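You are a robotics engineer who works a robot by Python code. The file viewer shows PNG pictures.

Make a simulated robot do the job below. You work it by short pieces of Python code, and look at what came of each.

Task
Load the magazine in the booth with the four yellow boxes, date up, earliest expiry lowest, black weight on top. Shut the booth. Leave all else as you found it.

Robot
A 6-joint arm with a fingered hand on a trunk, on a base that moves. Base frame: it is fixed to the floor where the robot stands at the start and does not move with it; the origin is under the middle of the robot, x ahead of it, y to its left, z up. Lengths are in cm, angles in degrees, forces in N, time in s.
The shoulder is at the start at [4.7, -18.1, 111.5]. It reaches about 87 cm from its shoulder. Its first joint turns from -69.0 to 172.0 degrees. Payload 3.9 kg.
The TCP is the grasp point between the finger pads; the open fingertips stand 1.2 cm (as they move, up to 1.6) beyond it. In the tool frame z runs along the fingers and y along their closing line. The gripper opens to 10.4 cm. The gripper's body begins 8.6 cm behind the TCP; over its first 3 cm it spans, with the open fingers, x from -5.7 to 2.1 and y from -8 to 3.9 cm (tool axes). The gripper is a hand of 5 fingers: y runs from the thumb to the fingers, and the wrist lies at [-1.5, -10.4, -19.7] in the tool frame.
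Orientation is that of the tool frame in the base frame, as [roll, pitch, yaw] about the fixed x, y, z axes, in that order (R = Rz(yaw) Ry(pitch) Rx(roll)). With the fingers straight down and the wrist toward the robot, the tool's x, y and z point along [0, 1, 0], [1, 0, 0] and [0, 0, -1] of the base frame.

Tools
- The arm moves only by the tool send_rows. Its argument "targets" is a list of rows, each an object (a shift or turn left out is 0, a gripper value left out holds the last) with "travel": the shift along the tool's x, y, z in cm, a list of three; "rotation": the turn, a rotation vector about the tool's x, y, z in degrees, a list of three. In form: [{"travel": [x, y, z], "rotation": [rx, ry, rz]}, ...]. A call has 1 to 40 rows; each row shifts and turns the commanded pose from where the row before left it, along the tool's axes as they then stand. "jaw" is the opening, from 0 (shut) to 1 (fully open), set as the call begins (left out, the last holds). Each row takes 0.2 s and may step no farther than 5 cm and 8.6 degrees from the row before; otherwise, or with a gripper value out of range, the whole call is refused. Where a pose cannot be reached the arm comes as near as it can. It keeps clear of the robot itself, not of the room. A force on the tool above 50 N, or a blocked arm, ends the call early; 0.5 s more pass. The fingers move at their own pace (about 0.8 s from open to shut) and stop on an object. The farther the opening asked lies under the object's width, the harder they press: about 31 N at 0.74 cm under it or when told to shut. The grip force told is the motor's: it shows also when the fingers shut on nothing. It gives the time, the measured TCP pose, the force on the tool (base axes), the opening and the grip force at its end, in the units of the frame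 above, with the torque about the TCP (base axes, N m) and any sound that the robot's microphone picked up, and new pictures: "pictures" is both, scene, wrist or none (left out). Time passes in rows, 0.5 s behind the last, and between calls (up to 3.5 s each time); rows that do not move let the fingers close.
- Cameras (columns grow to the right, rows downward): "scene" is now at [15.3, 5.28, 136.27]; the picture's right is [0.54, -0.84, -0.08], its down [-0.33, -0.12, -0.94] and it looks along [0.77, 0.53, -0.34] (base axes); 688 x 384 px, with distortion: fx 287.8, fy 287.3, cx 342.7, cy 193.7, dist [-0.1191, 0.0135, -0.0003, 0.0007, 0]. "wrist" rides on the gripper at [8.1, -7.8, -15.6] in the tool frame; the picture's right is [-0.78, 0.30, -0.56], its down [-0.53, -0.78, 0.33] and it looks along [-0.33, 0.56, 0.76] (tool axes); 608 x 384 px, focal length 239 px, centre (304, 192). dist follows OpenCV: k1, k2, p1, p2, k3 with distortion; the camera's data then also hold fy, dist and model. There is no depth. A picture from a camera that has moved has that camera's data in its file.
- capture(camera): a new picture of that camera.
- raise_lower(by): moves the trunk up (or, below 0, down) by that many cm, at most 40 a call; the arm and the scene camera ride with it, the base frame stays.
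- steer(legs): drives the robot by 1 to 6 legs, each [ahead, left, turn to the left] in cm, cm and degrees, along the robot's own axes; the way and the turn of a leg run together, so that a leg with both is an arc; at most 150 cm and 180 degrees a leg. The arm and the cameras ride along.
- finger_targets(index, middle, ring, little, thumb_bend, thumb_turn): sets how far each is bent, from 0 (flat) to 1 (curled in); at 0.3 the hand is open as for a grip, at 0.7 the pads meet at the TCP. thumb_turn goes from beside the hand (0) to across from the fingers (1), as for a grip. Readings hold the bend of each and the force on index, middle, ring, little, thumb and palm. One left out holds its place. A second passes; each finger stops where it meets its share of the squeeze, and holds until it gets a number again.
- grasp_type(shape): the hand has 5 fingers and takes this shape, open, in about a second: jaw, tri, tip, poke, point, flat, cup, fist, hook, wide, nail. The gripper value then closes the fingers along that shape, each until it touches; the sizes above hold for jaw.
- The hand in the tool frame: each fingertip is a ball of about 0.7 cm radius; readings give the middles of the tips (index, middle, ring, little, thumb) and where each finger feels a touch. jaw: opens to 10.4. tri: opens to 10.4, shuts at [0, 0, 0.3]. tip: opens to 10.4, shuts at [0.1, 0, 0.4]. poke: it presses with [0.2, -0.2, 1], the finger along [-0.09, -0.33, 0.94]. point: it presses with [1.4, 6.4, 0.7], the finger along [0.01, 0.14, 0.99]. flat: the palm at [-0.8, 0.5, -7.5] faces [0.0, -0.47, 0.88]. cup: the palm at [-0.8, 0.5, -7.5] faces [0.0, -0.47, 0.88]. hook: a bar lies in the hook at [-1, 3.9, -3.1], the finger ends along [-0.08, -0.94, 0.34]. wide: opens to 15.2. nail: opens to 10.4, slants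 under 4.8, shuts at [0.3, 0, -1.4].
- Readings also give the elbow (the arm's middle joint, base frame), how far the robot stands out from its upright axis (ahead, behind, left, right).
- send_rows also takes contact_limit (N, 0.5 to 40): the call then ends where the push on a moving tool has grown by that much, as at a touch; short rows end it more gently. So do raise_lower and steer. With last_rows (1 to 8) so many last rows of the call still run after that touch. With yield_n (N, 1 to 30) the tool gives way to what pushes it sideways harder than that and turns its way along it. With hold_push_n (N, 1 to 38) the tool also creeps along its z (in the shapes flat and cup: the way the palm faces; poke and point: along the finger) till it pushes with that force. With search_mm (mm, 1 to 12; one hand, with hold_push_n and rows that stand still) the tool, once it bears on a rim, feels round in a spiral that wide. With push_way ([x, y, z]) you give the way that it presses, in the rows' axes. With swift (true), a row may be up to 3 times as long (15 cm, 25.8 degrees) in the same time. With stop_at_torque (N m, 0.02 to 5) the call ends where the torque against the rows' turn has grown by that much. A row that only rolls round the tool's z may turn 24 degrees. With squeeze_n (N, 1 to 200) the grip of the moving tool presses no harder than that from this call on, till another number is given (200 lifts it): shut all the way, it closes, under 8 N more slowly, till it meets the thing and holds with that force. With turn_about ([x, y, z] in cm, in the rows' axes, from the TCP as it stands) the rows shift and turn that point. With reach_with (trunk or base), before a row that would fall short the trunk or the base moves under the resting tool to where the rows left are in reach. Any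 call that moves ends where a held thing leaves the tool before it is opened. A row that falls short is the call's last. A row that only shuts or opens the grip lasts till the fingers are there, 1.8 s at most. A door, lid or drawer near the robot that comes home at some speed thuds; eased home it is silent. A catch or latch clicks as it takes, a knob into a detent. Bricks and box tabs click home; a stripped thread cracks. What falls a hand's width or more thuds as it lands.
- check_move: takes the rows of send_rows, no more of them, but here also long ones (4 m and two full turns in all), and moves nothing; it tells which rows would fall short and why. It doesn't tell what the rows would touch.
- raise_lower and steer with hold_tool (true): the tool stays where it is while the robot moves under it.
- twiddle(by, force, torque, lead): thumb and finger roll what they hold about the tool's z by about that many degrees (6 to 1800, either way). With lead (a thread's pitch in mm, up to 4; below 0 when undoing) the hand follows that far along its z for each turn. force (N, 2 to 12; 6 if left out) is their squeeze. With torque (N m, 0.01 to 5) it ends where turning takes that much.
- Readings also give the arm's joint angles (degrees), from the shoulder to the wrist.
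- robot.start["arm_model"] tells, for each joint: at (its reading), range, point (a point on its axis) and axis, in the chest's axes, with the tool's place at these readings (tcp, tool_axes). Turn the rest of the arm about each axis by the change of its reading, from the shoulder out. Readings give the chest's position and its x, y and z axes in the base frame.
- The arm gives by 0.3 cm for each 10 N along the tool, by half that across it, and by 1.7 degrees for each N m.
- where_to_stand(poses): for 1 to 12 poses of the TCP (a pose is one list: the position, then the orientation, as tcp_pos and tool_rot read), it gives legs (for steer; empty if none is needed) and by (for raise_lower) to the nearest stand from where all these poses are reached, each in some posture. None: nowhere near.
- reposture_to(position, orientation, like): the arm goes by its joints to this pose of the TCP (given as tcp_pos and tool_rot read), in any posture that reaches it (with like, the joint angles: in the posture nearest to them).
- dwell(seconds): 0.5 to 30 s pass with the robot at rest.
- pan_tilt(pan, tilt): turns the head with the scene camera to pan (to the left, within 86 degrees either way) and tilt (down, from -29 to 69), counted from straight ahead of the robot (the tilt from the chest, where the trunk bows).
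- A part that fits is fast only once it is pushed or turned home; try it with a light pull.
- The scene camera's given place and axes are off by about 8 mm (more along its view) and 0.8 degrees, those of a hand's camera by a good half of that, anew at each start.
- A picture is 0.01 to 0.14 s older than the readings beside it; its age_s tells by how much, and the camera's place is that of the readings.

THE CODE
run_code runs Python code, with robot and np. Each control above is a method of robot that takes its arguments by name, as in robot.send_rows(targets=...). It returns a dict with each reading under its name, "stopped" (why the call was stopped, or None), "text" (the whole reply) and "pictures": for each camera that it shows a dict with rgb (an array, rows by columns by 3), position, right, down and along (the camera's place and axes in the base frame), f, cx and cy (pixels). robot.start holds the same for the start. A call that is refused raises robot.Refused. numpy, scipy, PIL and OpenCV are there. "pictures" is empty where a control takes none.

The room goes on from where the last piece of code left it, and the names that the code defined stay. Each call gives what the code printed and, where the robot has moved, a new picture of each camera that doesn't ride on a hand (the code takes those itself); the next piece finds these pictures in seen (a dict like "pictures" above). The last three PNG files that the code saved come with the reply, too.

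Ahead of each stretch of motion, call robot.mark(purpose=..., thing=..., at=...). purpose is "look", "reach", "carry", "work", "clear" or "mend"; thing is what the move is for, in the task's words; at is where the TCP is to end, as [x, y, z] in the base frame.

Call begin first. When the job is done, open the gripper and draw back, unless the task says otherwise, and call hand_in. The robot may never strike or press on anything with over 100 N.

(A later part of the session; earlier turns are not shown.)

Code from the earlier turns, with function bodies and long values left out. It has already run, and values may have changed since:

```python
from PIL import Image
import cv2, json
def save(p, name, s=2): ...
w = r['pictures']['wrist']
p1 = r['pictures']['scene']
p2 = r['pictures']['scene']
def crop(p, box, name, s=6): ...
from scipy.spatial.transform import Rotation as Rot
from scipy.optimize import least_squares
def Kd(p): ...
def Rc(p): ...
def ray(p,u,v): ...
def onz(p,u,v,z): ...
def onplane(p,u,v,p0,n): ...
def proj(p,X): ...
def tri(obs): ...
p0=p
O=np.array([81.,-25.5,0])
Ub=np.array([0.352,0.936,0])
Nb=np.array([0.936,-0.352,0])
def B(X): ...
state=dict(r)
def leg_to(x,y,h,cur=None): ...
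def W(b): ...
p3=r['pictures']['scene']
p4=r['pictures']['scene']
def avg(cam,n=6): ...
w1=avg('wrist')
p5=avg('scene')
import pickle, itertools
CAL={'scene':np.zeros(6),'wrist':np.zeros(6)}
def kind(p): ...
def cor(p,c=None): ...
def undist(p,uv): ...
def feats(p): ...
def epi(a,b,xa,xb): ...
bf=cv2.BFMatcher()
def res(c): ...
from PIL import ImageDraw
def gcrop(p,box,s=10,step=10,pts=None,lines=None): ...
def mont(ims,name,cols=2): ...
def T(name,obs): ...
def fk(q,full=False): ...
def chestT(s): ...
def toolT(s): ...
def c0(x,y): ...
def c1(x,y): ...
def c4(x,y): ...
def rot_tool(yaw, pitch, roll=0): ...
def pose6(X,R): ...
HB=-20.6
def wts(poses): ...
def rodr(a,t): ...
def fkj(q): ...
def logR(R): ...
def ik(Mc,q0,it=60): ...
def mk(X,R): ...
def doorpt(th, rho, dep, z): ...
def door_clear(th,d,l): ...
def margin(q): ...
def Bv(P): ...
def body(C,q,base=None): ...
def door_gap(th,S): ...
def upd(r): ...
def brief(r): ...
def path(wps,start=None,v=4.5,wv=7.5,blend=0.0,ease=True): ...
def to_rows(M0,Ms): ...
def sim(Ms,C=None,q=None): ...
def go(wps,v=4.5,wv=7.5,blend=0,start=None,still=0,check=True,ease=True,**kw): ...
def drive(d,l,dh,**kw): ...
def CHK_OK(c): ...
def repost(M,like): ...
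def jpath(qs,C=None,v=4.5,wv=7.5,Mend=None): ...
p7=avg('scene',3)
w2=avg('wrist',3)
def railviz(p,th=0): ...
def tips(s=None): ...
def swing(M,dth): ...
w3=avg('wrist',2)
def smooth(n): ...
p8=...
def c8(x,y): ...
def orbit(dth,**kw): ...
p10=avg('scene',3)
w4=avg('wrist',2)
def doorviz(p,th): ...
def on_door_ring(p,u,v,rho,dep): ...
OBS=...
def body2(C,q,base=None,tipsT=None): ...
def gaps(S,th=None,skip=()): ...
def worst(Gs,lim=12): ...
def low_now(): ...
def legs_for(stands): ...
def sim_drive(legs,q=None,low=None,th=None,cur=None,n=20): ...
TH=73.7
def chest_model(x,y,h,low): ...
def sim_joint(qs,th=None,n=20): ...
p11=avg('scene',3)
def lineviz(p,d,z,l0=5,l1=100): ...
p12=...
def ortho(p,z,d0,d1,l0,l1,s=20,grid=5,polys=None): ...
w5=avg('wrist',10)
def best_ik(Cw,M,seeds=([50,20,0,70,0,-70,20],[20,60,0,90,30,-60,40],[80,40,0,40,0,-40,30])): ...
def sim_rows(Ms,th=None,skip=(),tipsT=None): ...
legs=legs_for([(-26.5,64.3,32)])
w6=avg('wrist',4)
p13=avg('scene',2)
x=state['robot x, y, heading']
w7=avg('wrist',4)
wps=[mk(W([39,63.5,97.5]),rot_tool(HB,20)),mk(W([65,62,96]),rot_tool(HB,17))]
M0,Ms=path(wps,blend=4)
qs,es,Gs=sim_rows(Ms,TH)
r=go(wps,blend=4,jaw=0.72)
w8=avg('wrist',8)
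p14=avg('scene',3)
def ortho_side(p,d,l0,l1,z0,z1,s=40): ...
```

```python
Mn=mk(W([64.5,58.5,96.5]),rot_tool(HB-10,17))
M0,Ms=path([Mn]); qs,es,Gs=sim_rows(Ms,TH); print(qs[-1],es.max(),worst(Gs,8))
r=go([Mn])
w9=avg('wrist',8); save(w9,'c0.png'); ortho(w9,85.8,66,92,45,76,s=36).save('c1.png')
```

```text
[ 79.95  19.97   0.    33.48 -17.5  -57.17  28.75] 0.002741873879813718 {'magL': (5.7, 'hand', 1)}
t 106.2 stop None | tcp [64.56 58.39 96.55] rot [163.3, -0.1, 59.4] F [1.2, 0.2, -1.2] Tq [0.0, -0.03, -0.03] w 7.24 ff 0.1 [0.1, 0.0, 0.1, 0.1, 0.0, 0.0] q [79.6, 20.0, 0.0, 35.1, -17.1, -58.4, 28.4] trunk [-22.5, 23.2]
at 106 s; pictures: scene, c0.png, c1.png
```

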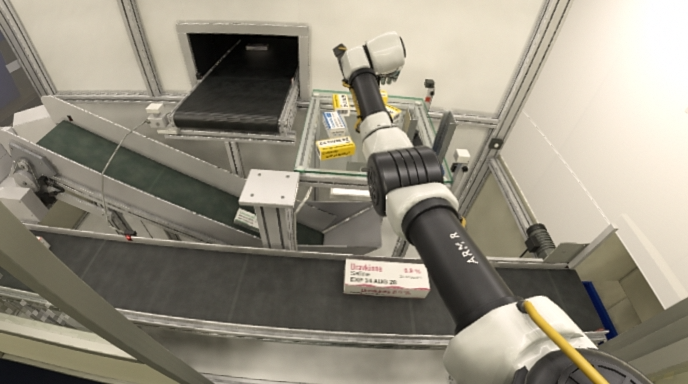

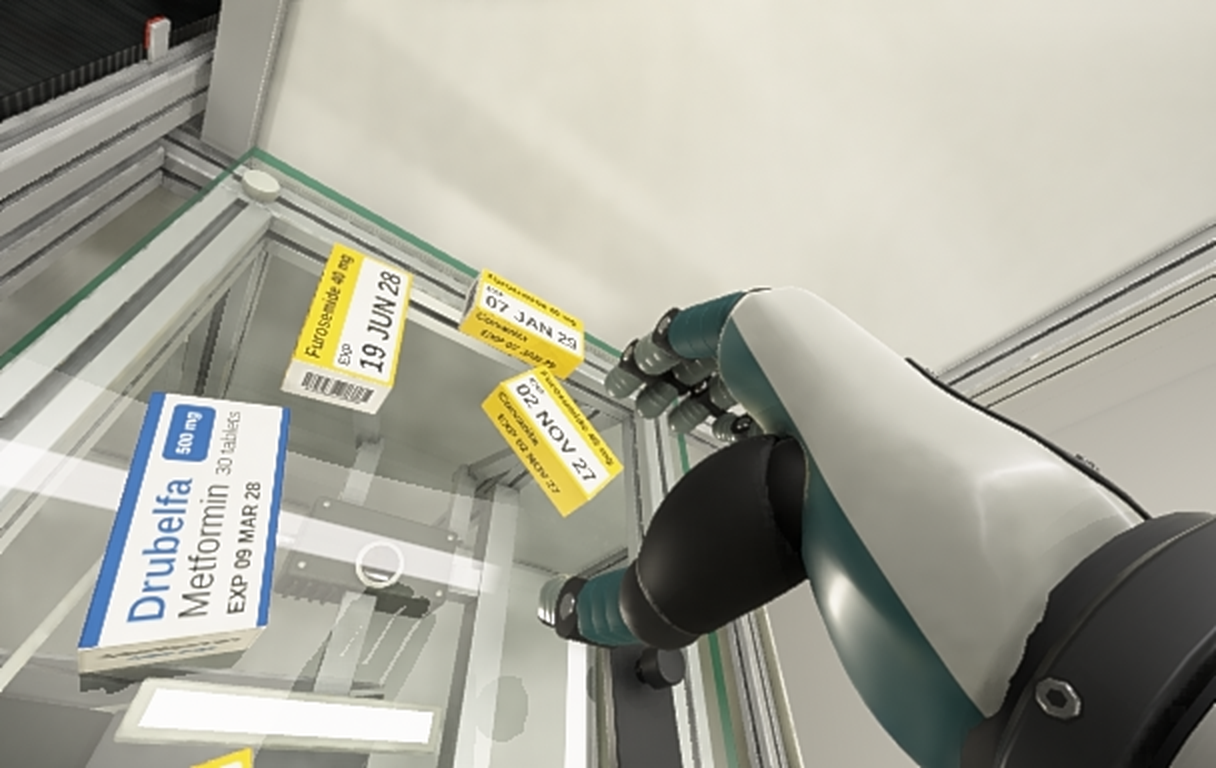

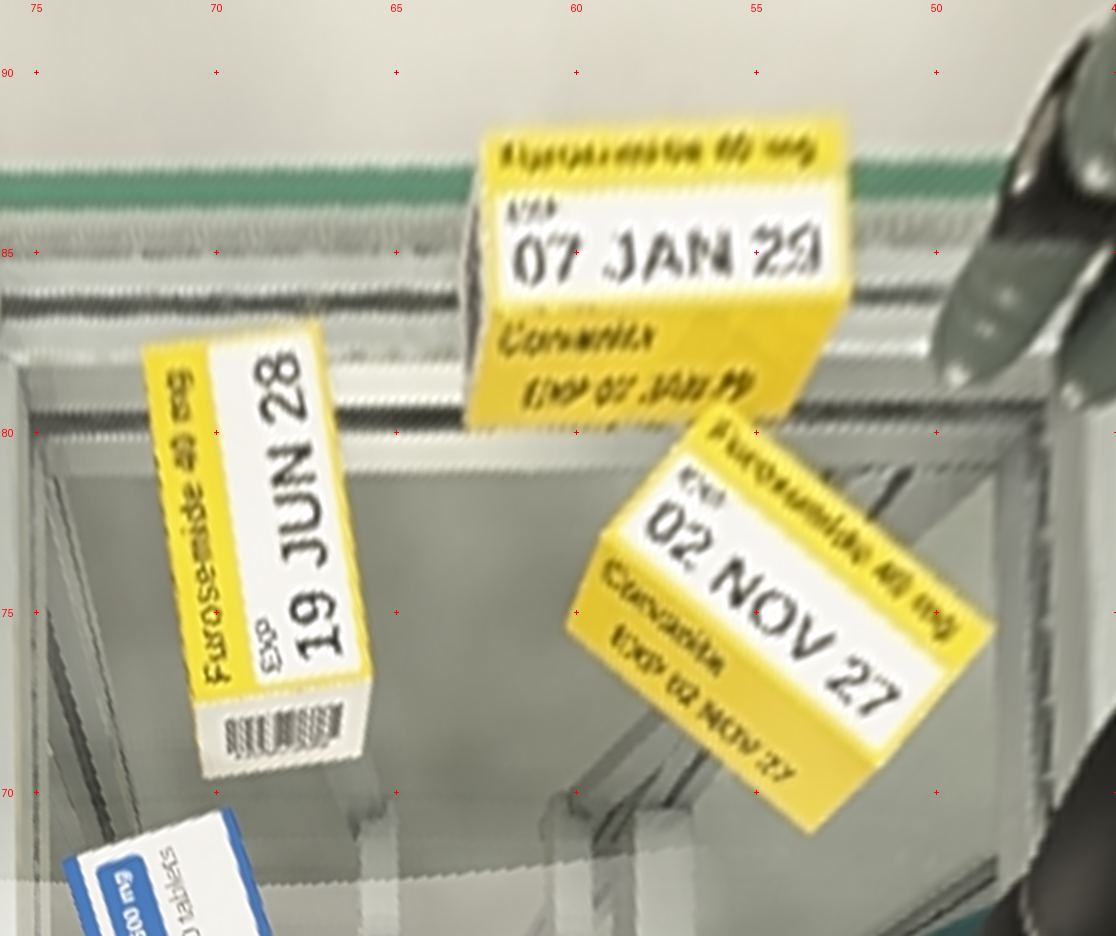

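```python
def handmask(uv):
    poly=np.array([[295,205],[300,165],[335,148],[385,138],[410,142],[460,175],[608,245],[608,384],[470,384],[400,295],[350,330],[262,318],[266,282],[308,272],[335,225]],np.float32)
    return np.array([cv2.pointPolygonTest(poly,(float(a),float(b)),True)>-4 for a,b in uv])
def featsM(p):
    uv,d=feats(p)
    if kind(p)=='wrist': k=~handmask(uv); return uv[k],d[k]
    return uv,d
def make_pairs(vs,Fs,todo,thr=5):
    out=[]
    for i,j in todo:
        m=[a for a,b in bf.knnMatch(Fs[i][1],Fs[j][1],k=2) if a.distance<0.72*b.distance]
        if len(m)<5: continue
        xa=undist(vs[i],Fs[i][0][[a.queryIdx for a in m]]); xb=undist(vs[j],Fs[j][0][[a.trainIdx for a in m]])
        e=epi(cor(vs[i]),cor(vs[j]),xa,xb); ok=abs(e)<thr
        if ok.sum()>=5: out.append((i,j,xa[ok],xb[ok]))
    return out
V=[p0,p1,p2,p3,p4,p5,p7,p8,p10,p11,p12,p13,p14,w,w1,w2,w3,w4,w5,w6,w7,w8,w9]
FV=[featsM(v) for v in V]
todo=[(i,j) for i,j in itertools.combinations(range(len(V)),2) if np.linalg.norm(np.array(V[i]['position'])-V[j]['position'])>2.5]
PR=make_pairs(V,FV,todo); print(len(PR),sum(len(a[2]) for a in PR)); print([(a[0],a[1],len(a[2])) for a in PR if a[1]>=13])
def resall(c,per=True):
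    vs=[]
    for k,v in enumerate(V):
        cc=(c[:6] if kind(v)=='scene' else c[6:12])+c[12+6*k:18+6*k]; vs.append(cor(v,cc))
    pp=c[12:].reshape(-1,6)
    return np.concatenate([epi(vs[i],vs[j],xa,xb)/0.4 for i,j,xa,xb in PR]+[c[:3]/0.6,c[3:6]/0.6,c[6:9]/0.4,c[9:12]/0.35,(pp[:,:3]/0.1).ravel(),(pp[:,3:]/0.08).ravel()])
x0=np.r_[CAL['scene'],np.zeros(6+6*len(V))]
s2=least_squares(resall,x0,loss='soft_l1',max_nfev=25); sd=np.sqrt(np.diag(np.linalg.inv(s2.jac.T@s2.jac)))
print(s2.x[:12],sd[:12],np.median(abs(s2.fun))*0.4); print(s2.x[12:].reshape(-1,6)[10:])
```

```text
107 3619
[(0, 14, 14), (1, 13, 10), (1, 14, 5), (2, 17, 9), (2, 18, 7), (3, 14, 12), (3, 19, 6), (3, 20, 7), (4, 14, 16), (5, 14, 32), (6, 13, 11), (6, 14, 11), (7, 13, 8), (7, 14, 9), (8, 14, 7), (9, 14, 5), (10, 18, 20), (10, 19, 26), (10, 20, 20), (10, 22, 5), (11, 14, 7), (11, 18, 9), (11, 19, 18), (11, 20, 11), (12, 18, 16), (12, 19, 9), (12, 20, 11), (13, 14, 11), (15, 16, 60), (18, 19, 166), (18, 20, 116), (18, 21, 27), (18, 22, 18), (19, 20, 234), (19, 21, 25), (19, 22, 26), (20, 21, 16), (20, 22, 8)]
[ 0.12 -0.04  0.32 -0.02  0.16 -1.21 -0.1   0.12  0.29  0.14 -0.43 -0.03] [0.06 0.06 0.05 0.12 0.16 0.13 0.09 0.07 0.08 0.15 0.14 0.15] 0.2243989279642652
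[[-0.07  0.07 -0.03 -0.16 -0.09 -0.02]
 [ 0.02 -0.06  0.01 -0.02  0.04  0.1 ]
 [ 0.05  0.03 -0.02 -0.19  0.11  0.04]
 [-0.2  -0.07  0.06 -0.02 -0.02 -0.02]
 [-0.5  -0.13 -0.03  0.04 -0.03 -0.  ]
 [ 0.05 -0.07 -0.08  0.01  0.23 -0.05]
 [-0.06  0.08  0.06 -0.01 -0.17  0.05]
 [ 0.    0.02 -0.11 -0.02 -0.03 -0.  ]
 [-0.09  0.04  0.04  0.04  0.04 -0.08]
 [ 0.06  0.11  0.   -0.02 -0.   -0.05]
 [ 0.06 -0.01  0.02 -0.04 -0.09  0.  ]
 [ 0.45 -0.05  0.02  0.01  0.15  0.24]
 [ 0.06  0.07 -0.01  0.03  0.01  0.04]]
at 106 s; pictures: none, as the robot has not moved
```

```python
CAL['scene']=s2.x[:6].copy(); CAL['wrist']=s2.x[6:12].copy()
def cuboid(d,l,yaw,L,Wd,z0,z1):
    """yaw: angle of the box's short axis from the depth direction (ccw)"""
    t=np.radians(yaw); a=np.array([np.cos(t),np.sin(t)]); b_=np.array([-np.sin(t),np.cos(t)])
    return np.array([W([*(np.array([d,l])+a*sa*Wd/2+b_*sb*L/2),z]) for z in (z0,z1) for sa,sb in((-1,1),(-1,-1),(1,-1),(1,1))])
EDG=[(0,1),(1,2),(2,3),(3,0),(4,5),(5,6),(6,7),(7,4),(0,4),(1,5),(2,6),(3,7)]
def cublines(p,P): uv=proj(cor(p),P); return [[uv[a],uv[b_]] for a,b_ in EDG]
BX={'y1':[52.9,69,22],'y4':[75.7,54,-39],'y2':[77.7,68.8,97],'y3':[86,57.5,2]}; DIM=[10,4.8,82.4,85.8]
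def viz(p,box,s=8,names=None,extra=[]):
    L=[]
    for k in (names or BX): L+=cublines(p,cuboid(*BX[k],*DIM))
    return gcrop(p,box,s,10,lines=L+extra)
mont([viz(w7,(170,90,340,195),6),viz(w9,(135,115,320,262),5),viz(w5,(50,70,270,180),4),viz(w8,(185,132,340,285),5)],'c0.png')
```

```text
at 106 s; pictures: none, as the robot has not moved
```

View /workdir/runs/start0/c0.png

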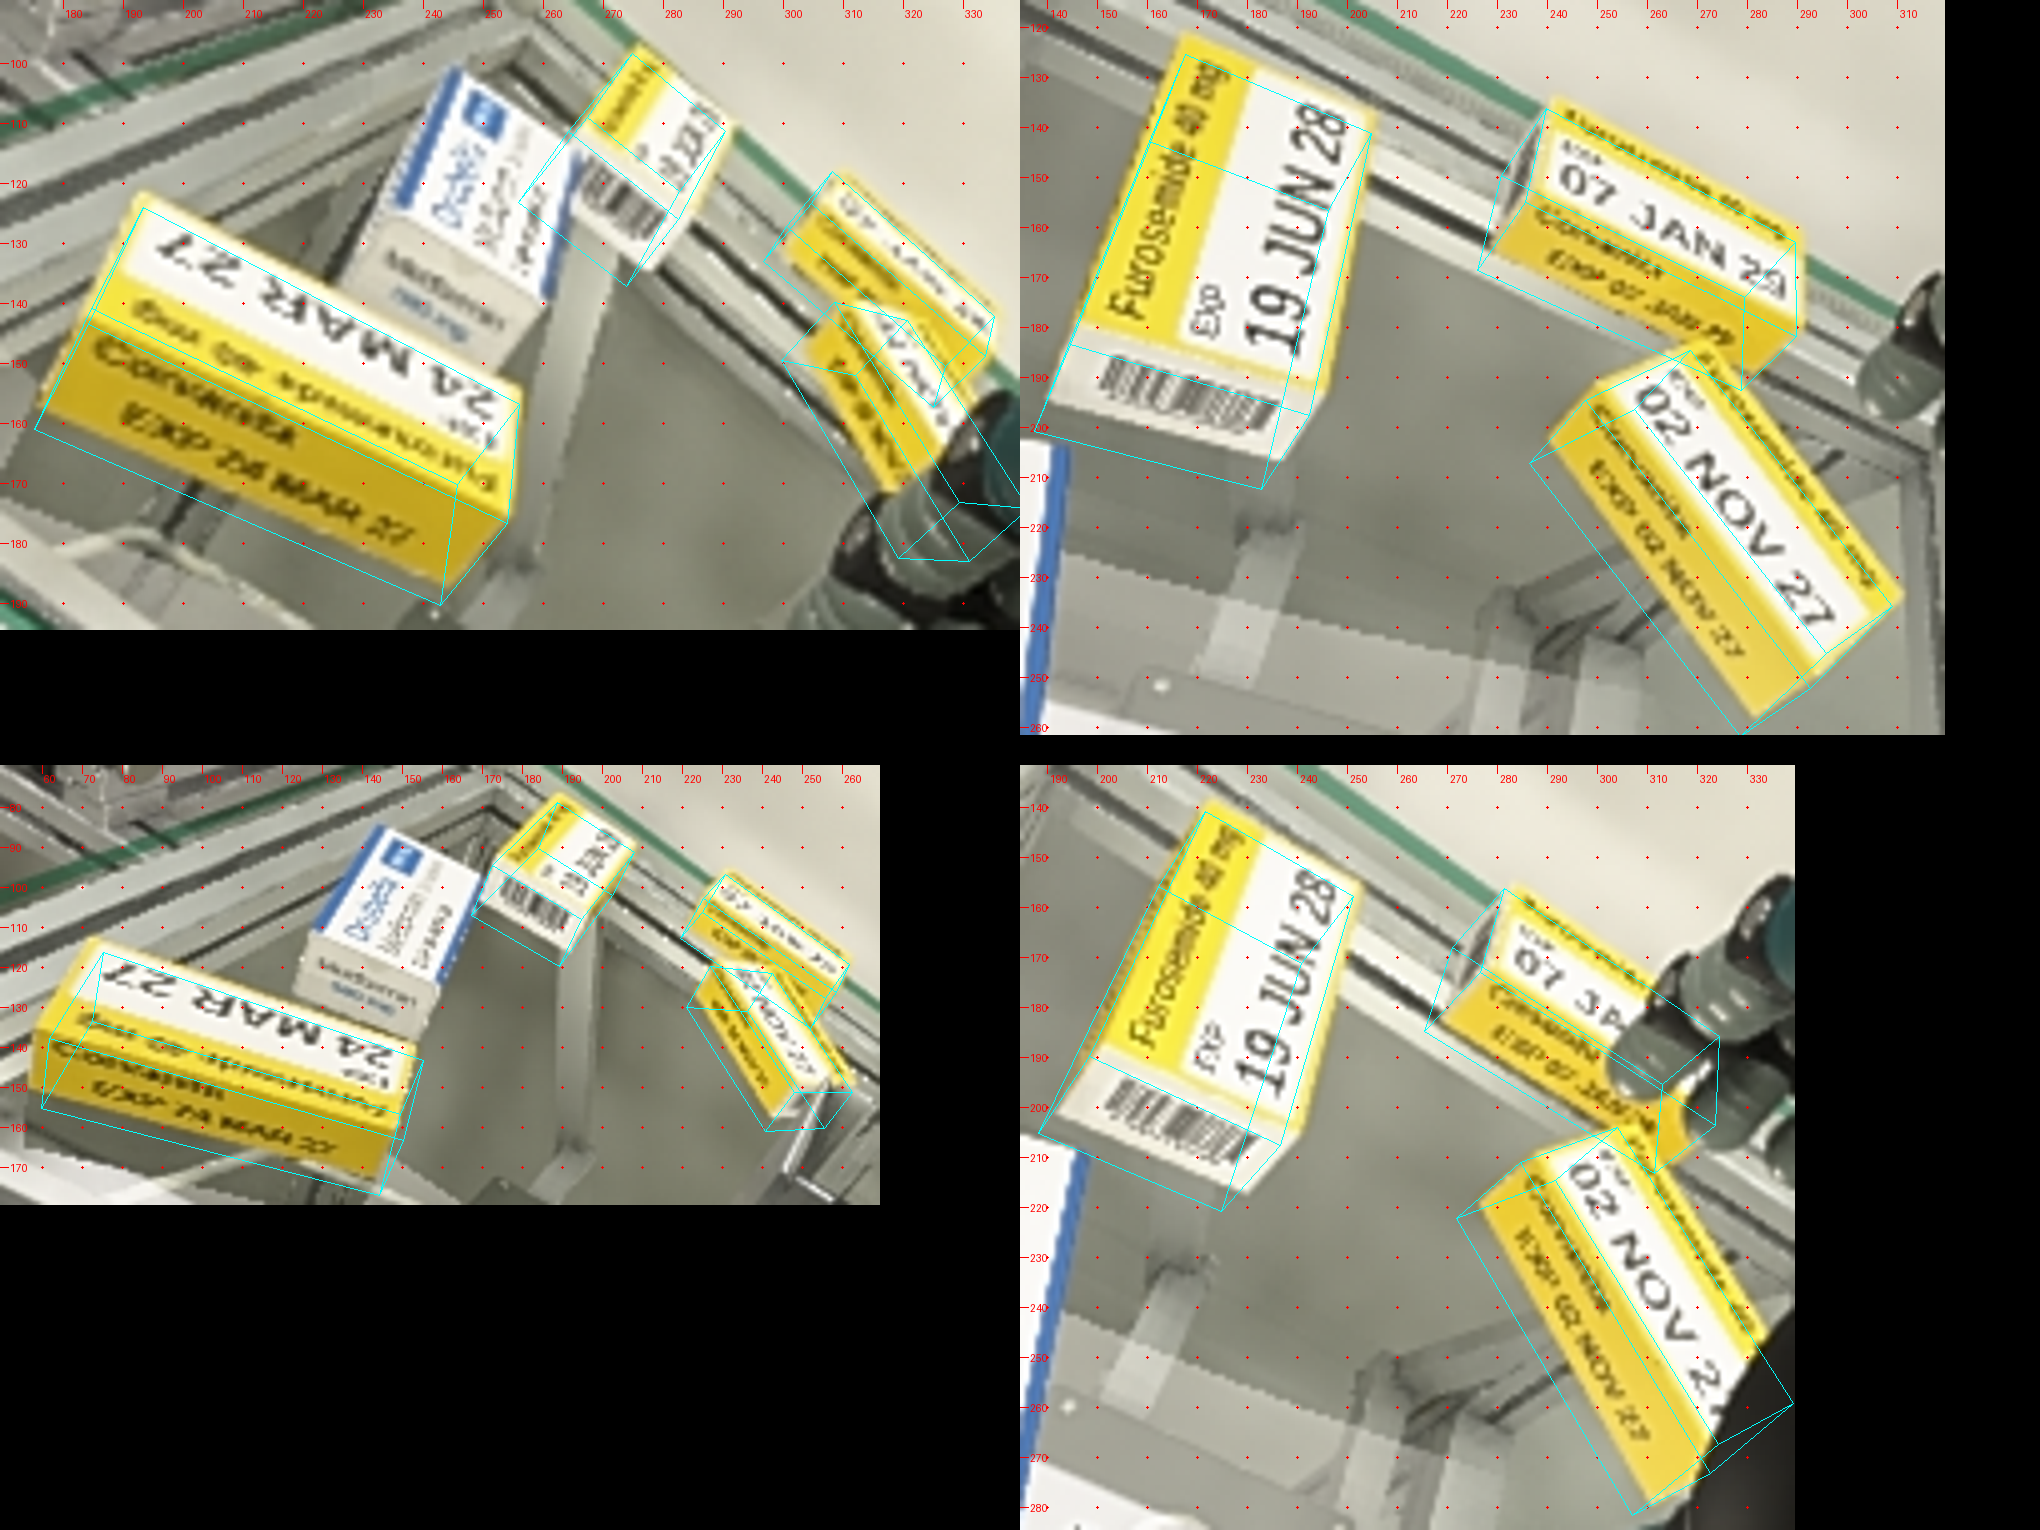

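```python
from scipy.ndimage import map_coordinates
FACES={'b':[0,1,2,3],'t':[4,5,6,7],'f':[0,1,5,4],'r':[1,2,6,5],'k':[2,3,7,6],'l':[3,0,4,7]}
def sil_edges(P,cam):
    c=P.mean(0); vis={k:(P[v].mean(0)-c)@(cam-P[v].mean(0))>0 for k,v in FACES.items()}
    return [e for e in EDG if sum(vis[k] for k,v in FACES.items() if e[0] in v and e[1] in v)==1]
def edge_obs(p,q,A,Bp,rng=3,n=8,thr=8):
    img=np.asarray(p['rgb'],float); out=[]
    for t in np.linspace(0.15,0.85,n):
        X=A+(Bp-A)*t; uv=proj(q,[X,X+(Bp-A)*0.01]); d=uv[1]-uv[0]; d/=np.linalg.norm(d); nn=np.array([-d[1],d[0]])
        if not(5<uv[0][0]<img.shape[1]-5 and 5<uv[0][1]<img.shape[0]-5): continue
        if kind(p)=='wrist' and handmask([uv[0]])[0] and not p.get('nomask'): continue
        ss=np.arange(-rng-1,rng+1.01,0.25); prof=0
        for o_ in (-1,0,1):
            pts=uv[0]+o_*d+ss[:,None]*nn
            prof=prof+np.array([map_coordinates(img[:,:,c],[pts[:,1],pts[:,0]],order=1) for c in range(3)])/3
        g=np.linalg.norm(prof[:,6:]-prof[:,:-6],axis=0); sg=ss[3:-3]; k=g.argmax()
        if g[k]<thr or k in(0,len(g)-1): continue
        wgt=np.clip(g-0.7*g[k],0,None)*(abs(sg-sg[k])<1.1)
        out.append((t,uv[0]+nn*(wgt@sg/wgt.sum()),nn))
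    return out
def fit_boxes(views,names,BX,DIM,fixdim=False,rngs=(5,3,2,1.5),pose_sd=(0.12,0.08)):
    x=np.r_[DIM,np.ravel([BX[k] for k in names]),np.zeros(6*len(views))]; nb=4+3*len(names); D0=np.array(DIM)
    def cams(x): return [cor(v,CAL[kind(v)]+x[nb+6*i:nb+6*i+6]) for i,v in enumerate(views)]
    for rng in rngs:
        obs=[]; cs=cams(x)
        for i,v in enumerate(views):
            for j,k in enumerate(names):
                if k in v.get('skip',()): continue
                P=cuboid(*x[4+3*j:7+3*j],*x[:4])
                for e in sil_edges(P,cs[i]['position']):
                    o_=edge_obs(v,cs[i],P[e[0]],P[e[1]],rng)
                    if o_: obs.append((i,j,e,np.array([a[0] for a in o_]),np.array([a[1] for a in o_]),np.array([a[2] for a in o_])))
        def f(x):
            cs=cams(x); Ps=[cuboid(*x[4+3*j:7+3*j],*x[:4]) for j in range(len(names))]; R_=[]
            for i,j,e,t,uv,nn in obs:
                X=Ps[j][e[0]]+np.outer(t,Ps[j][e[1]]-Ps[j][e[0]]); R_.append(((proj(cs[i],X)-uv)*nn).sum(1)/0.5)
            pp=x[nb:].reshape(-1,6)
            return np.concatenate(R_+[(pp[:,:3]/pose_sd[0]*3).ravel(),(pp[:,3:]/pose_sd[1]*3).ravel(),(x[:4]-D0)/(0.003 if fixdim else 2)])
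        s_=least_squares(f,x,loss='cauchy',max_nfev=12); x=s_.x
    print('dim',x[:4],{k:x[4+3*j:7+3*j] for j,k in enumerate(names)},'med px',np.median(abs(s_.fun))*0.5)
    return list(x[:4]),{k:list(x[4+3*j:7+3*j]) for j,k in enumerate(names)},x[nb:].reshape(-1,6)
DIM=[10,4.8,82.7,86.1]; BX={'y1':[53.1,69.1,22],'y4':[76,53.8,-39],'y2':[78.1,68.7,97],'y3':[86.3,57.3,2]}
DIM,BXn,pp=fit_boxes([w5,w6,w7,w8,w9,p12],list(BX),BX,DIM); BX.update(BXn); print(pp)
mont([viz(w7,(170,90,340,195),6),viz(w9,(135,115,320,262),5),viz(w5,(50,70,270,180),4),viz(p12,(260,125,360,215),8)],'c1.png')
```

```text
dim [ 9.96  4.92 83.4  86.4 ] {'y1': array([52.68, 69.26, 22.45]), 'y4': array([ 75.86,  53.97, -40.71]), 'y2': array([77.87, 68.85, 98.31]), 'y3': array([85.47, 57.45,  0.08])} med px 0.19412560957359976
[[-0.01  0.05 -0.    0.01  0.01 -0.01]
 [ 0.15  0.02  0.01  0.01 -0.01  0.01]
 [ 0.27 -0.02 -0.   -0.03 -0.01  0.01]
 [ 0.01 -0.02 -0.01 -0.   -0.16 -0.12]
 [-0.01  0.01 -0.    0.01  0.01  0.  ]
 [ 0.01 -0.09 -0.01 -0.   -0.   -0.  ]]
at 106 s; pictures: none, as the robot has not moved
```

```python
mont([gcrop(w5,(175,140,335,285),6,10),gcrop(w6,(240,150,400,295),6,10),gcrop(p13,(365,100,475,200),9,10),gcrop(p12,(325,130,435,230),9,10)],'m0.png')
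```

```text
at 106 s; pictures: m0.png
```

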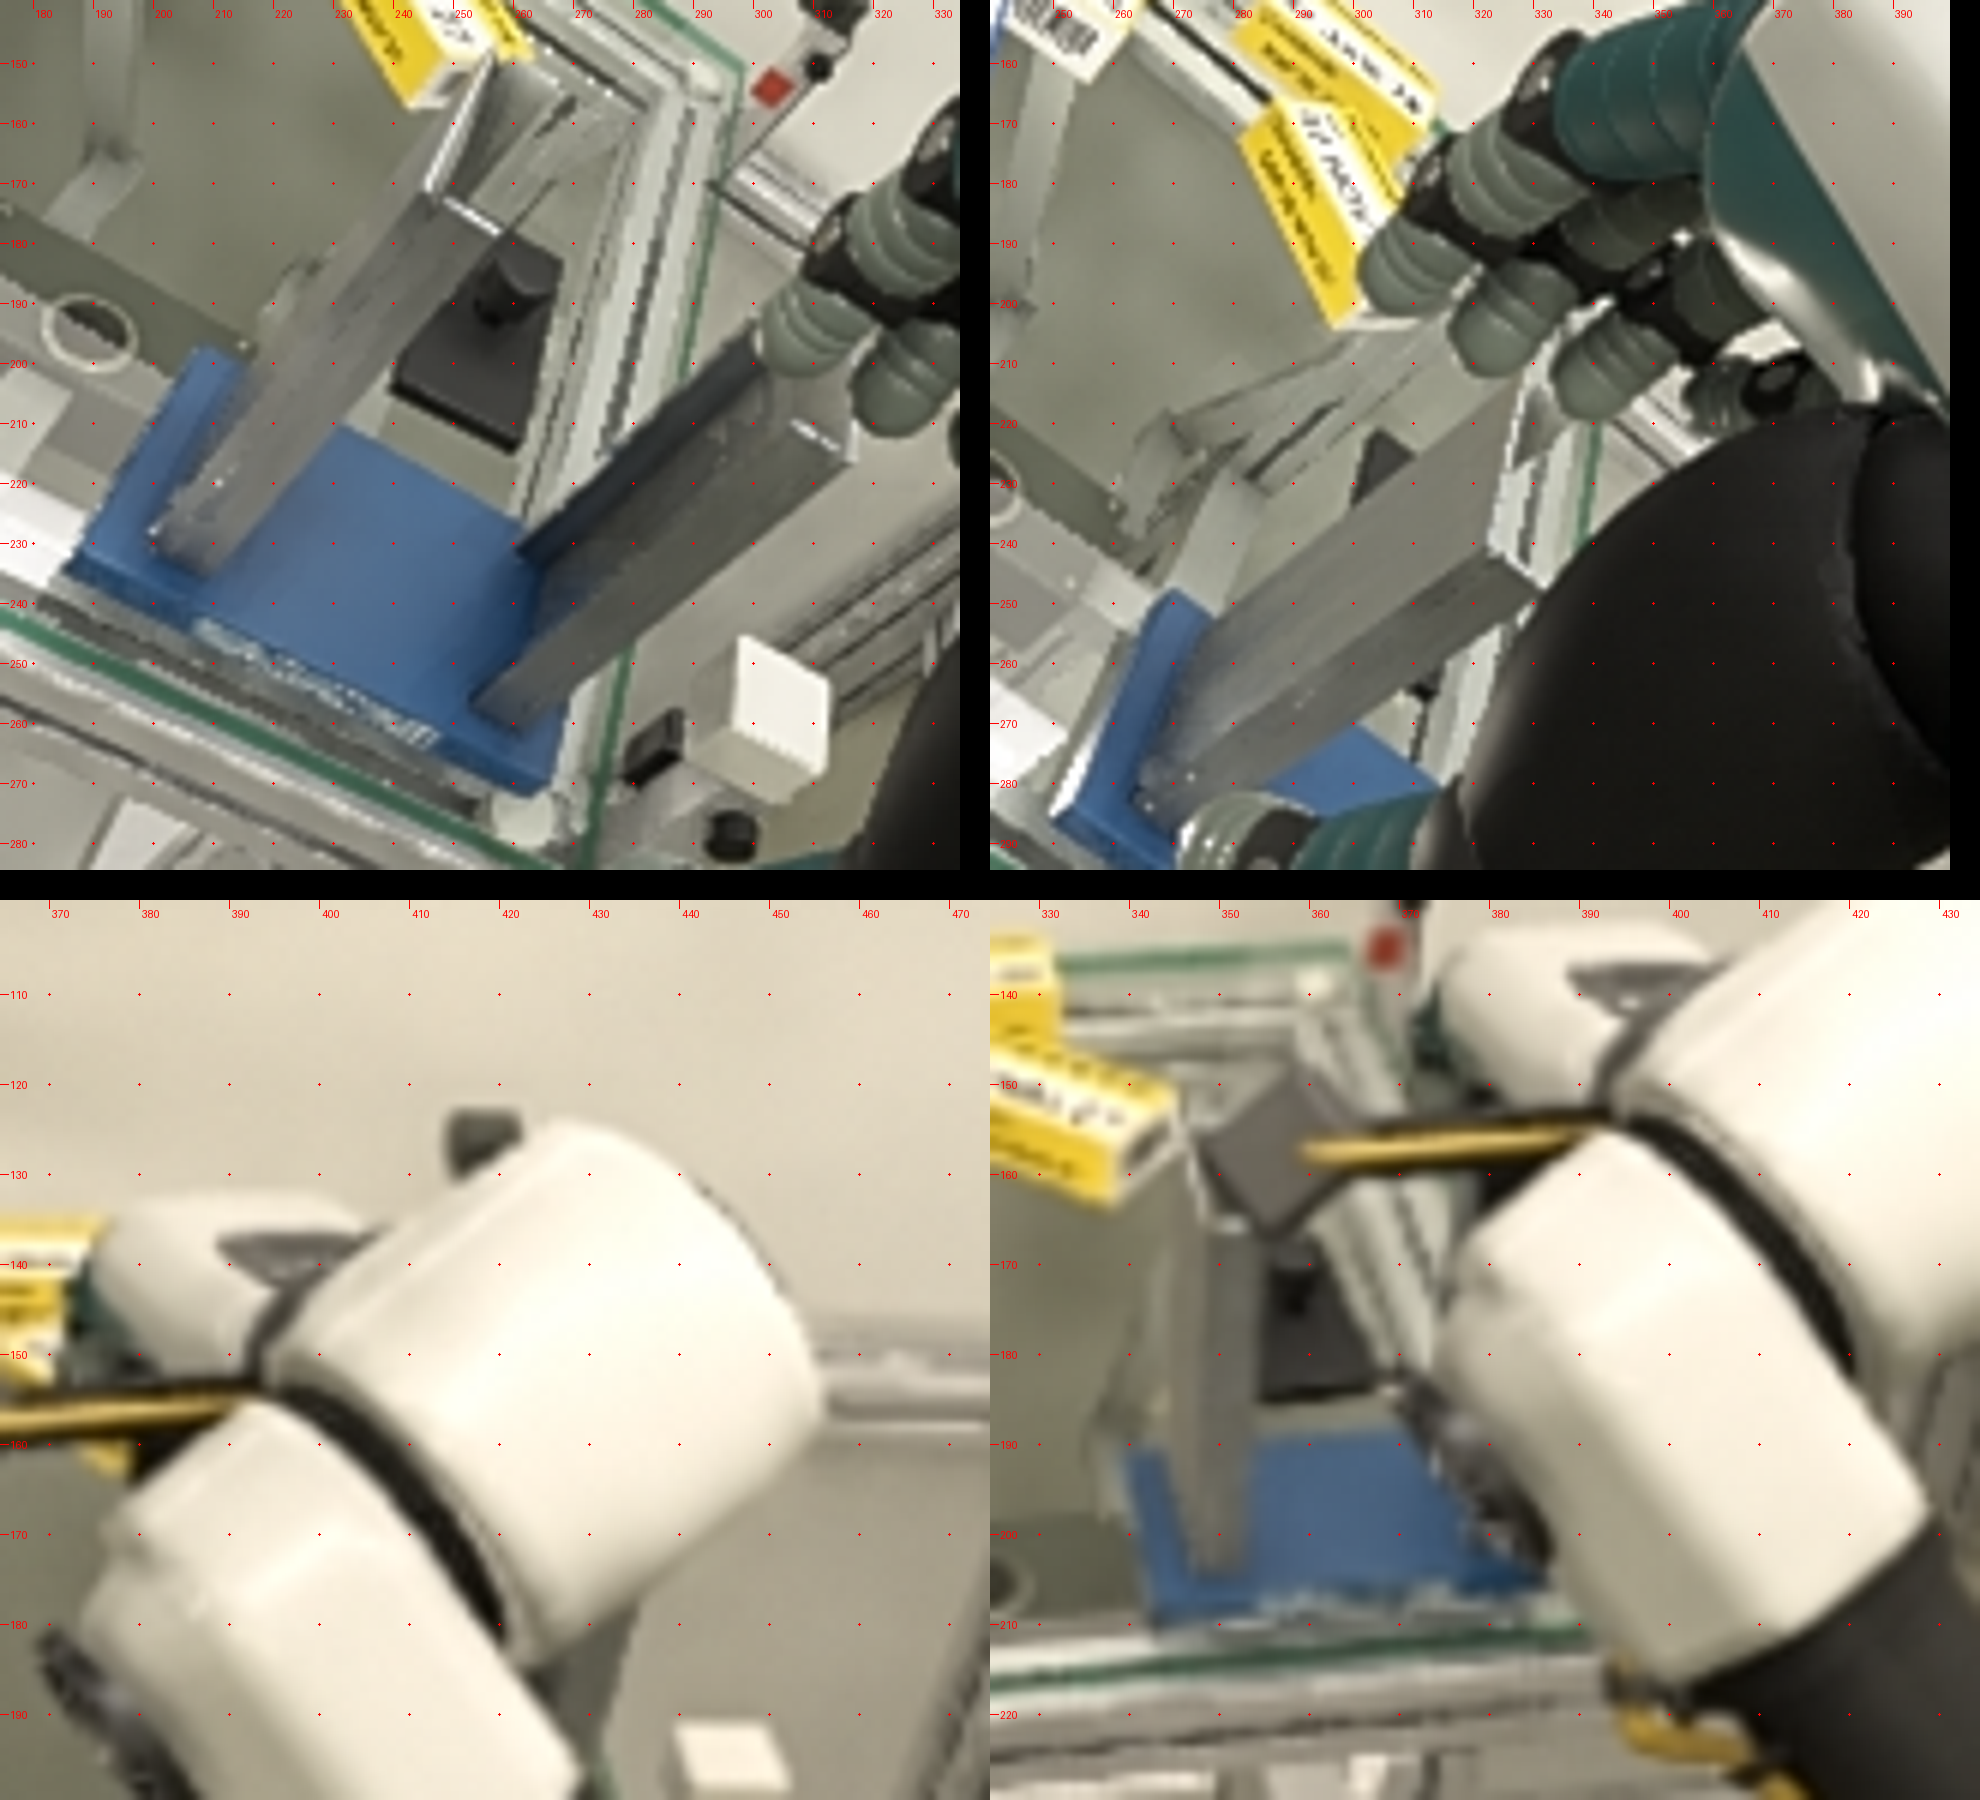

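```python
def a5(x,y): return (175+x/9-.5,140+y/9-.5)
def a6(x,y): return (240+(x-990)/6-.5,150+y/6-.5)
def a12(x,y): return (325+(x-990)/9-.5,130+(y-900)/9-.5)
T('base top BL',[(w5,*a5(300,518)),(w6,*a6(1172,588)),(p12,*a12(1118,1445))])
T('base bot FL',[(w5,*a5(97,853)),(w6,*a6(1050,815)),(p12,*a12(1152,1630))])
T('Lflange bot outer',[(w5,*a5(228,828)),(w6,*a6(1133,795))])
T('L end top front',[(w5,*a5(640,287)),(w6,*a6(1490,548))])
T('L flange top inner',[(w5,*a5(750,348)),(w6,*a6(1545,590))])
zb=84.3
for nm,xy in dict(baseFL=(122,822),baseBL=(300,518),baseFR=(825,1165),Lo=(228,828),Li=(312,868),Ri=(703,1058),Ro=(778,1105),RBi=(778,825)).items(): print(nm,B(onz(cor(w5),*a5(*xy),zb)))
for zt in (98.8,):
  for nm,xy in dict(Lendf=(640,287),Lendb=(740,85),Lfl_o=(668,298),Lfl_i=(750,348),Rfl_i=(1188,632),Rfl_o=(1258,672),Rend_f=(1280,688),RBi=(1130,480)).items(): print(nm,B(onz(cor(w5),*a5(*xy),zt)))
for nm,xy,z in [('wFL',(588,570),84.2),('wFR',(772,665),84.2),('wBR',(845,395),84.2),('wFLb',(585,590),83.3),('knob top',(788,410),86.5),('knob base',(745,462),84.2)]: print(nm,B(onz(cor(w5),*a5(*xy),z)))
mont([gcrop(w9,(280,300,380,384),10,10),gcrop(w8,(300,300,400,384),10,10)],'m1.png')
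```

```text
base top BL [148.87   6.45  85.92] booth [52.28 53.8  85.92] [-0.5 -0.3  0.5 -0.2  0.1  0.3]
base bot FL [142.73   8.41  83.24] booth [45.85 53.47 83.24] [-0.1  0.6 -0.4 -0.4  0.1 -0.2]
Lflange bot outer [143.01   6.69  84.57] booth [46.71 51.96 84.57] [ 0.4 -0.5 -0.3  0.5]
L end top front [142.29   7.16  99.61] booth [45.87 52.15 99.61] [-0.3  0.4  0.3 -0.3]
L flange top inner [141.97   5.51  99.47] booth [46.16 50.48 99.47] [-0.5  0.7  0.6 -0.6]
baseFL [45.97 53.47 84.3 ]
baseBL [53.8  53.66 84.3 ]
baseFR [46.18 39.51 84.3 ]
Lo [46.8  51.95 84.3 ]
Li [46.85 50.39 84.3 ]
Ri [47.05 42.47 84.3 ]
Ro [46.89 40.75 84.3 ]
RBi [52.96 42.39 84.3 ]
Lendf [47.02 52.02 98.8 ]
Lendb [52.8  52.04 98.8 ]
Lfl_o [47.15 51.61 98.8 ]
Lfl_i [47.21 50.29 98.8 ]
Rfl_i [47.19 42.41 98.8 ]
Rfl_o [47.3  41.03 98.8 ]
Rend_f [47.27 40.59 98.8 ]
RBi [49.71 43.85 98.8 ]
wFL [56.67 48.15 84.2 ]
wFR [57.03 43.59 84.2 ]
wBR [66.82 44.02 84.2 ]
wFLb [57.01 47.85 83.3 ]
knob top [62.11 45.95 86.5 ]
knob base [62.45 45.82 84.2 ]
at 106 s; pictures: m1.png
```

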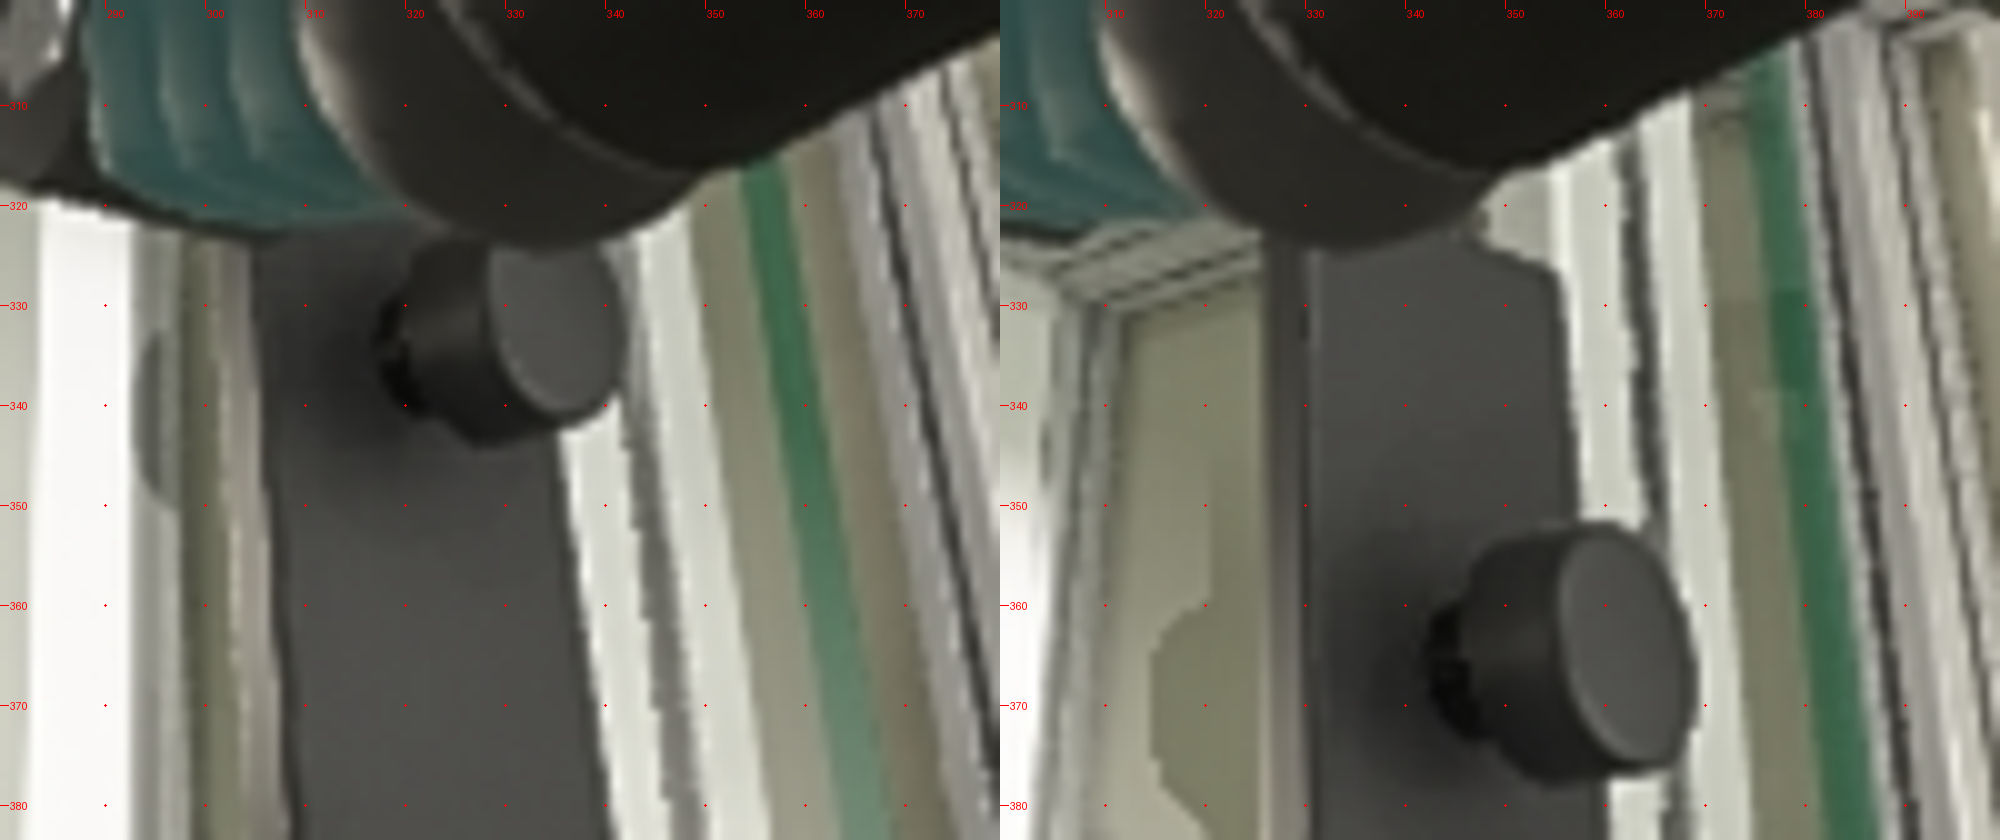

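```python
M7=mk(W([-9.03,84.94,63.83]),Rot.from_euler('xyz',[96.8,0.1,69.4],degrees=True).as_matrix())
def tool_ortho(p,M,origin,ax_u,ax_v,ur,vr,s=50):
    us=np.arange(ur[0],ur[1],1/s); vs=np.arange(vr[1],vr[0],-1/s); Vv,Uu=np.meshgrid(vs,us,indexing='ij')
    X=np.array(origin)+Uu.reshape(-1,1)*np.array(ax_u)+Vv.reshape(-1,1)*np.array(ax_v); uv=proj(cor(p),X@M[:3,:3].T+M[:3,3])
    im=Image.fromarray(np.clip(cv2.remap(np.asarray(p['rgb'],np.float32),uv[:,0].reshape(Uu.shape).astype(np.float32),uv[:,1].reshape(Uu.shape).astype(np.float32),cv2.INTER_CUBIC),0,255).astype(np.uint8)); dr=ImageDraw.Draw(im)
    for u in range(int(ur[0]),int(ur[1])+1):
        dr.text(((u-ur[0])*s-3,2),str(u),fill=(255,0,0))
        for v in range(int(vr[0]),int(vr[1])+1):
            xx,yy=(u-ur[0])*s,(vr[1]-v)*s; dr.line([(xx-2,yy),(xx+2,yy)],fill=(255,0,0)); dr.line([(xx,yy-2),(xx,yy+2)],fill=(255,0,0))
    for v in range(int(vr[0]),int(vr[1])+1): dr.text((2,(vr[1]-v)*s-5),str(v),fill=(255,0,0))
    return im
mont([tool_ortho(p7,M7,[0,2.5,-8.3],[-1,0,0],[0,0.75,0.66],(-5,9),(-12,8)),tool_ortho(p7,M7,[0,5,-4],[-1,0,0],[0,0.1,0.995],(-5,9),(-12,8))],'m2.png')
```

```text
at 106 s; pictures: m2.png
```

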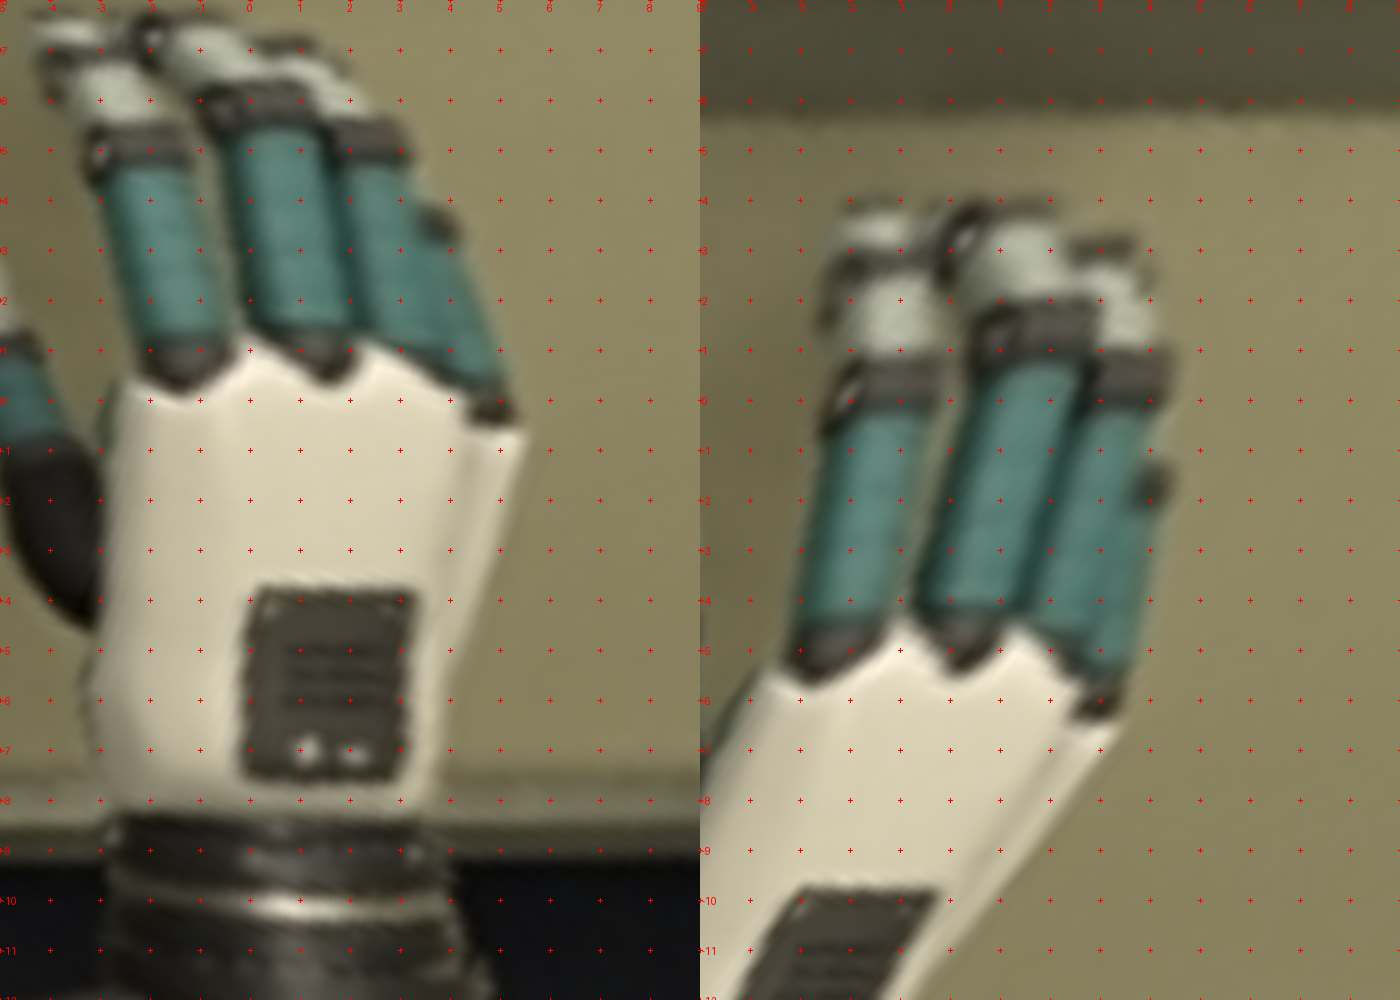

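```python
OBS['table']=([44.5,36,75],[92,79.5,83.1]); OBS['magL']=([46.3,50.3,82],[53.5,52.3,99.7]); OBS['magR']=([46.3,40.4,82],[53.5,42.5,99.7])
for k in ('y1','y2','y3','y4','blue'): OBS[k][1][2]=86.4
XOFF=1.55
def grasp_pose(bx,z,pit,xoff=XOFF,yoff=0,dyaw=0):
    t=np.radians(bx[2]); a=np.array([np.cos(t),np.sin(t)]); b_=np.array([-np.sin(t),np.cos(t)])
    c=np.array(bx[:2])+b_*xoff+a*yoff
    return mk(W([c[0],c[1],z]),rot_tool(HB+bx[2]+dyaw,pit))
Mpre=grasp_pose(BX['y1'],91,8); Mgr=grasp_pose(BX['y1'],85,8)
robot.mark(purpose="reach", thing="yellow box 24 MAR 27", at=[float(v) for v in Mgr[:3,3]])
wps=[mk(W([57,66,96]),rot_tool(HB+10,12)),Mpre]
M0,Ms=path(wps+[Mgr],blend=4); qs,es,Gs=sim_rows(Ms,TH); print(qs[-1],es.max(),worst(Gs,6)); print(robot.check_move(targets=to_rows(M0,Ms))['text'][:150])
r=go(wps,blend=4,squeeze_n=10)
w10=avg('wrist',5); p15=avg('scene',4)
L=cublines(w10,cuboid(*BX['y1'],*DIM))
gcrop(w10,(0,0,608,384),2,0,lines=L,pts=proj(cor(w10),tips())).save('a1.png'); gcrop(p15,(290,70,480,200),7,10).save('a2.png')
```

```text
[ 53.74  14.59   0.    72.37   8.09 -73.42   4.32] 0.01979791638767138 {'y1': (-0.8, 'tip', 6), 'blue': (0.7, 'tip', 6), 'table': (0.4, 'tip', 6)}
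every row is in reach
fingertips at the last pose, as now bent (base frame): [[159.2, 23.1, 85.1], [159.2, 21.4, 85.2], [159.3, 19.7, 85.6], [159.1, 1
t 108.4 stop None | tcp [52.19 70.71 90.89] rot [171.7, -0.1, 91.7] F [-0.1, -0.2, 0.3] Tq [-0.01, -0.01, -0.03] w 7.24 ff 0.1 [0.0, 0.0, 0.0, 0.0, 0.1, 0.0] q [59.1, 14.6, 0.0, 74.7, 7.5, -80.8, 4.1] trunk [-22.5, 23.2]
at 108 s; pictures: scene, a1.png, a2.png
```

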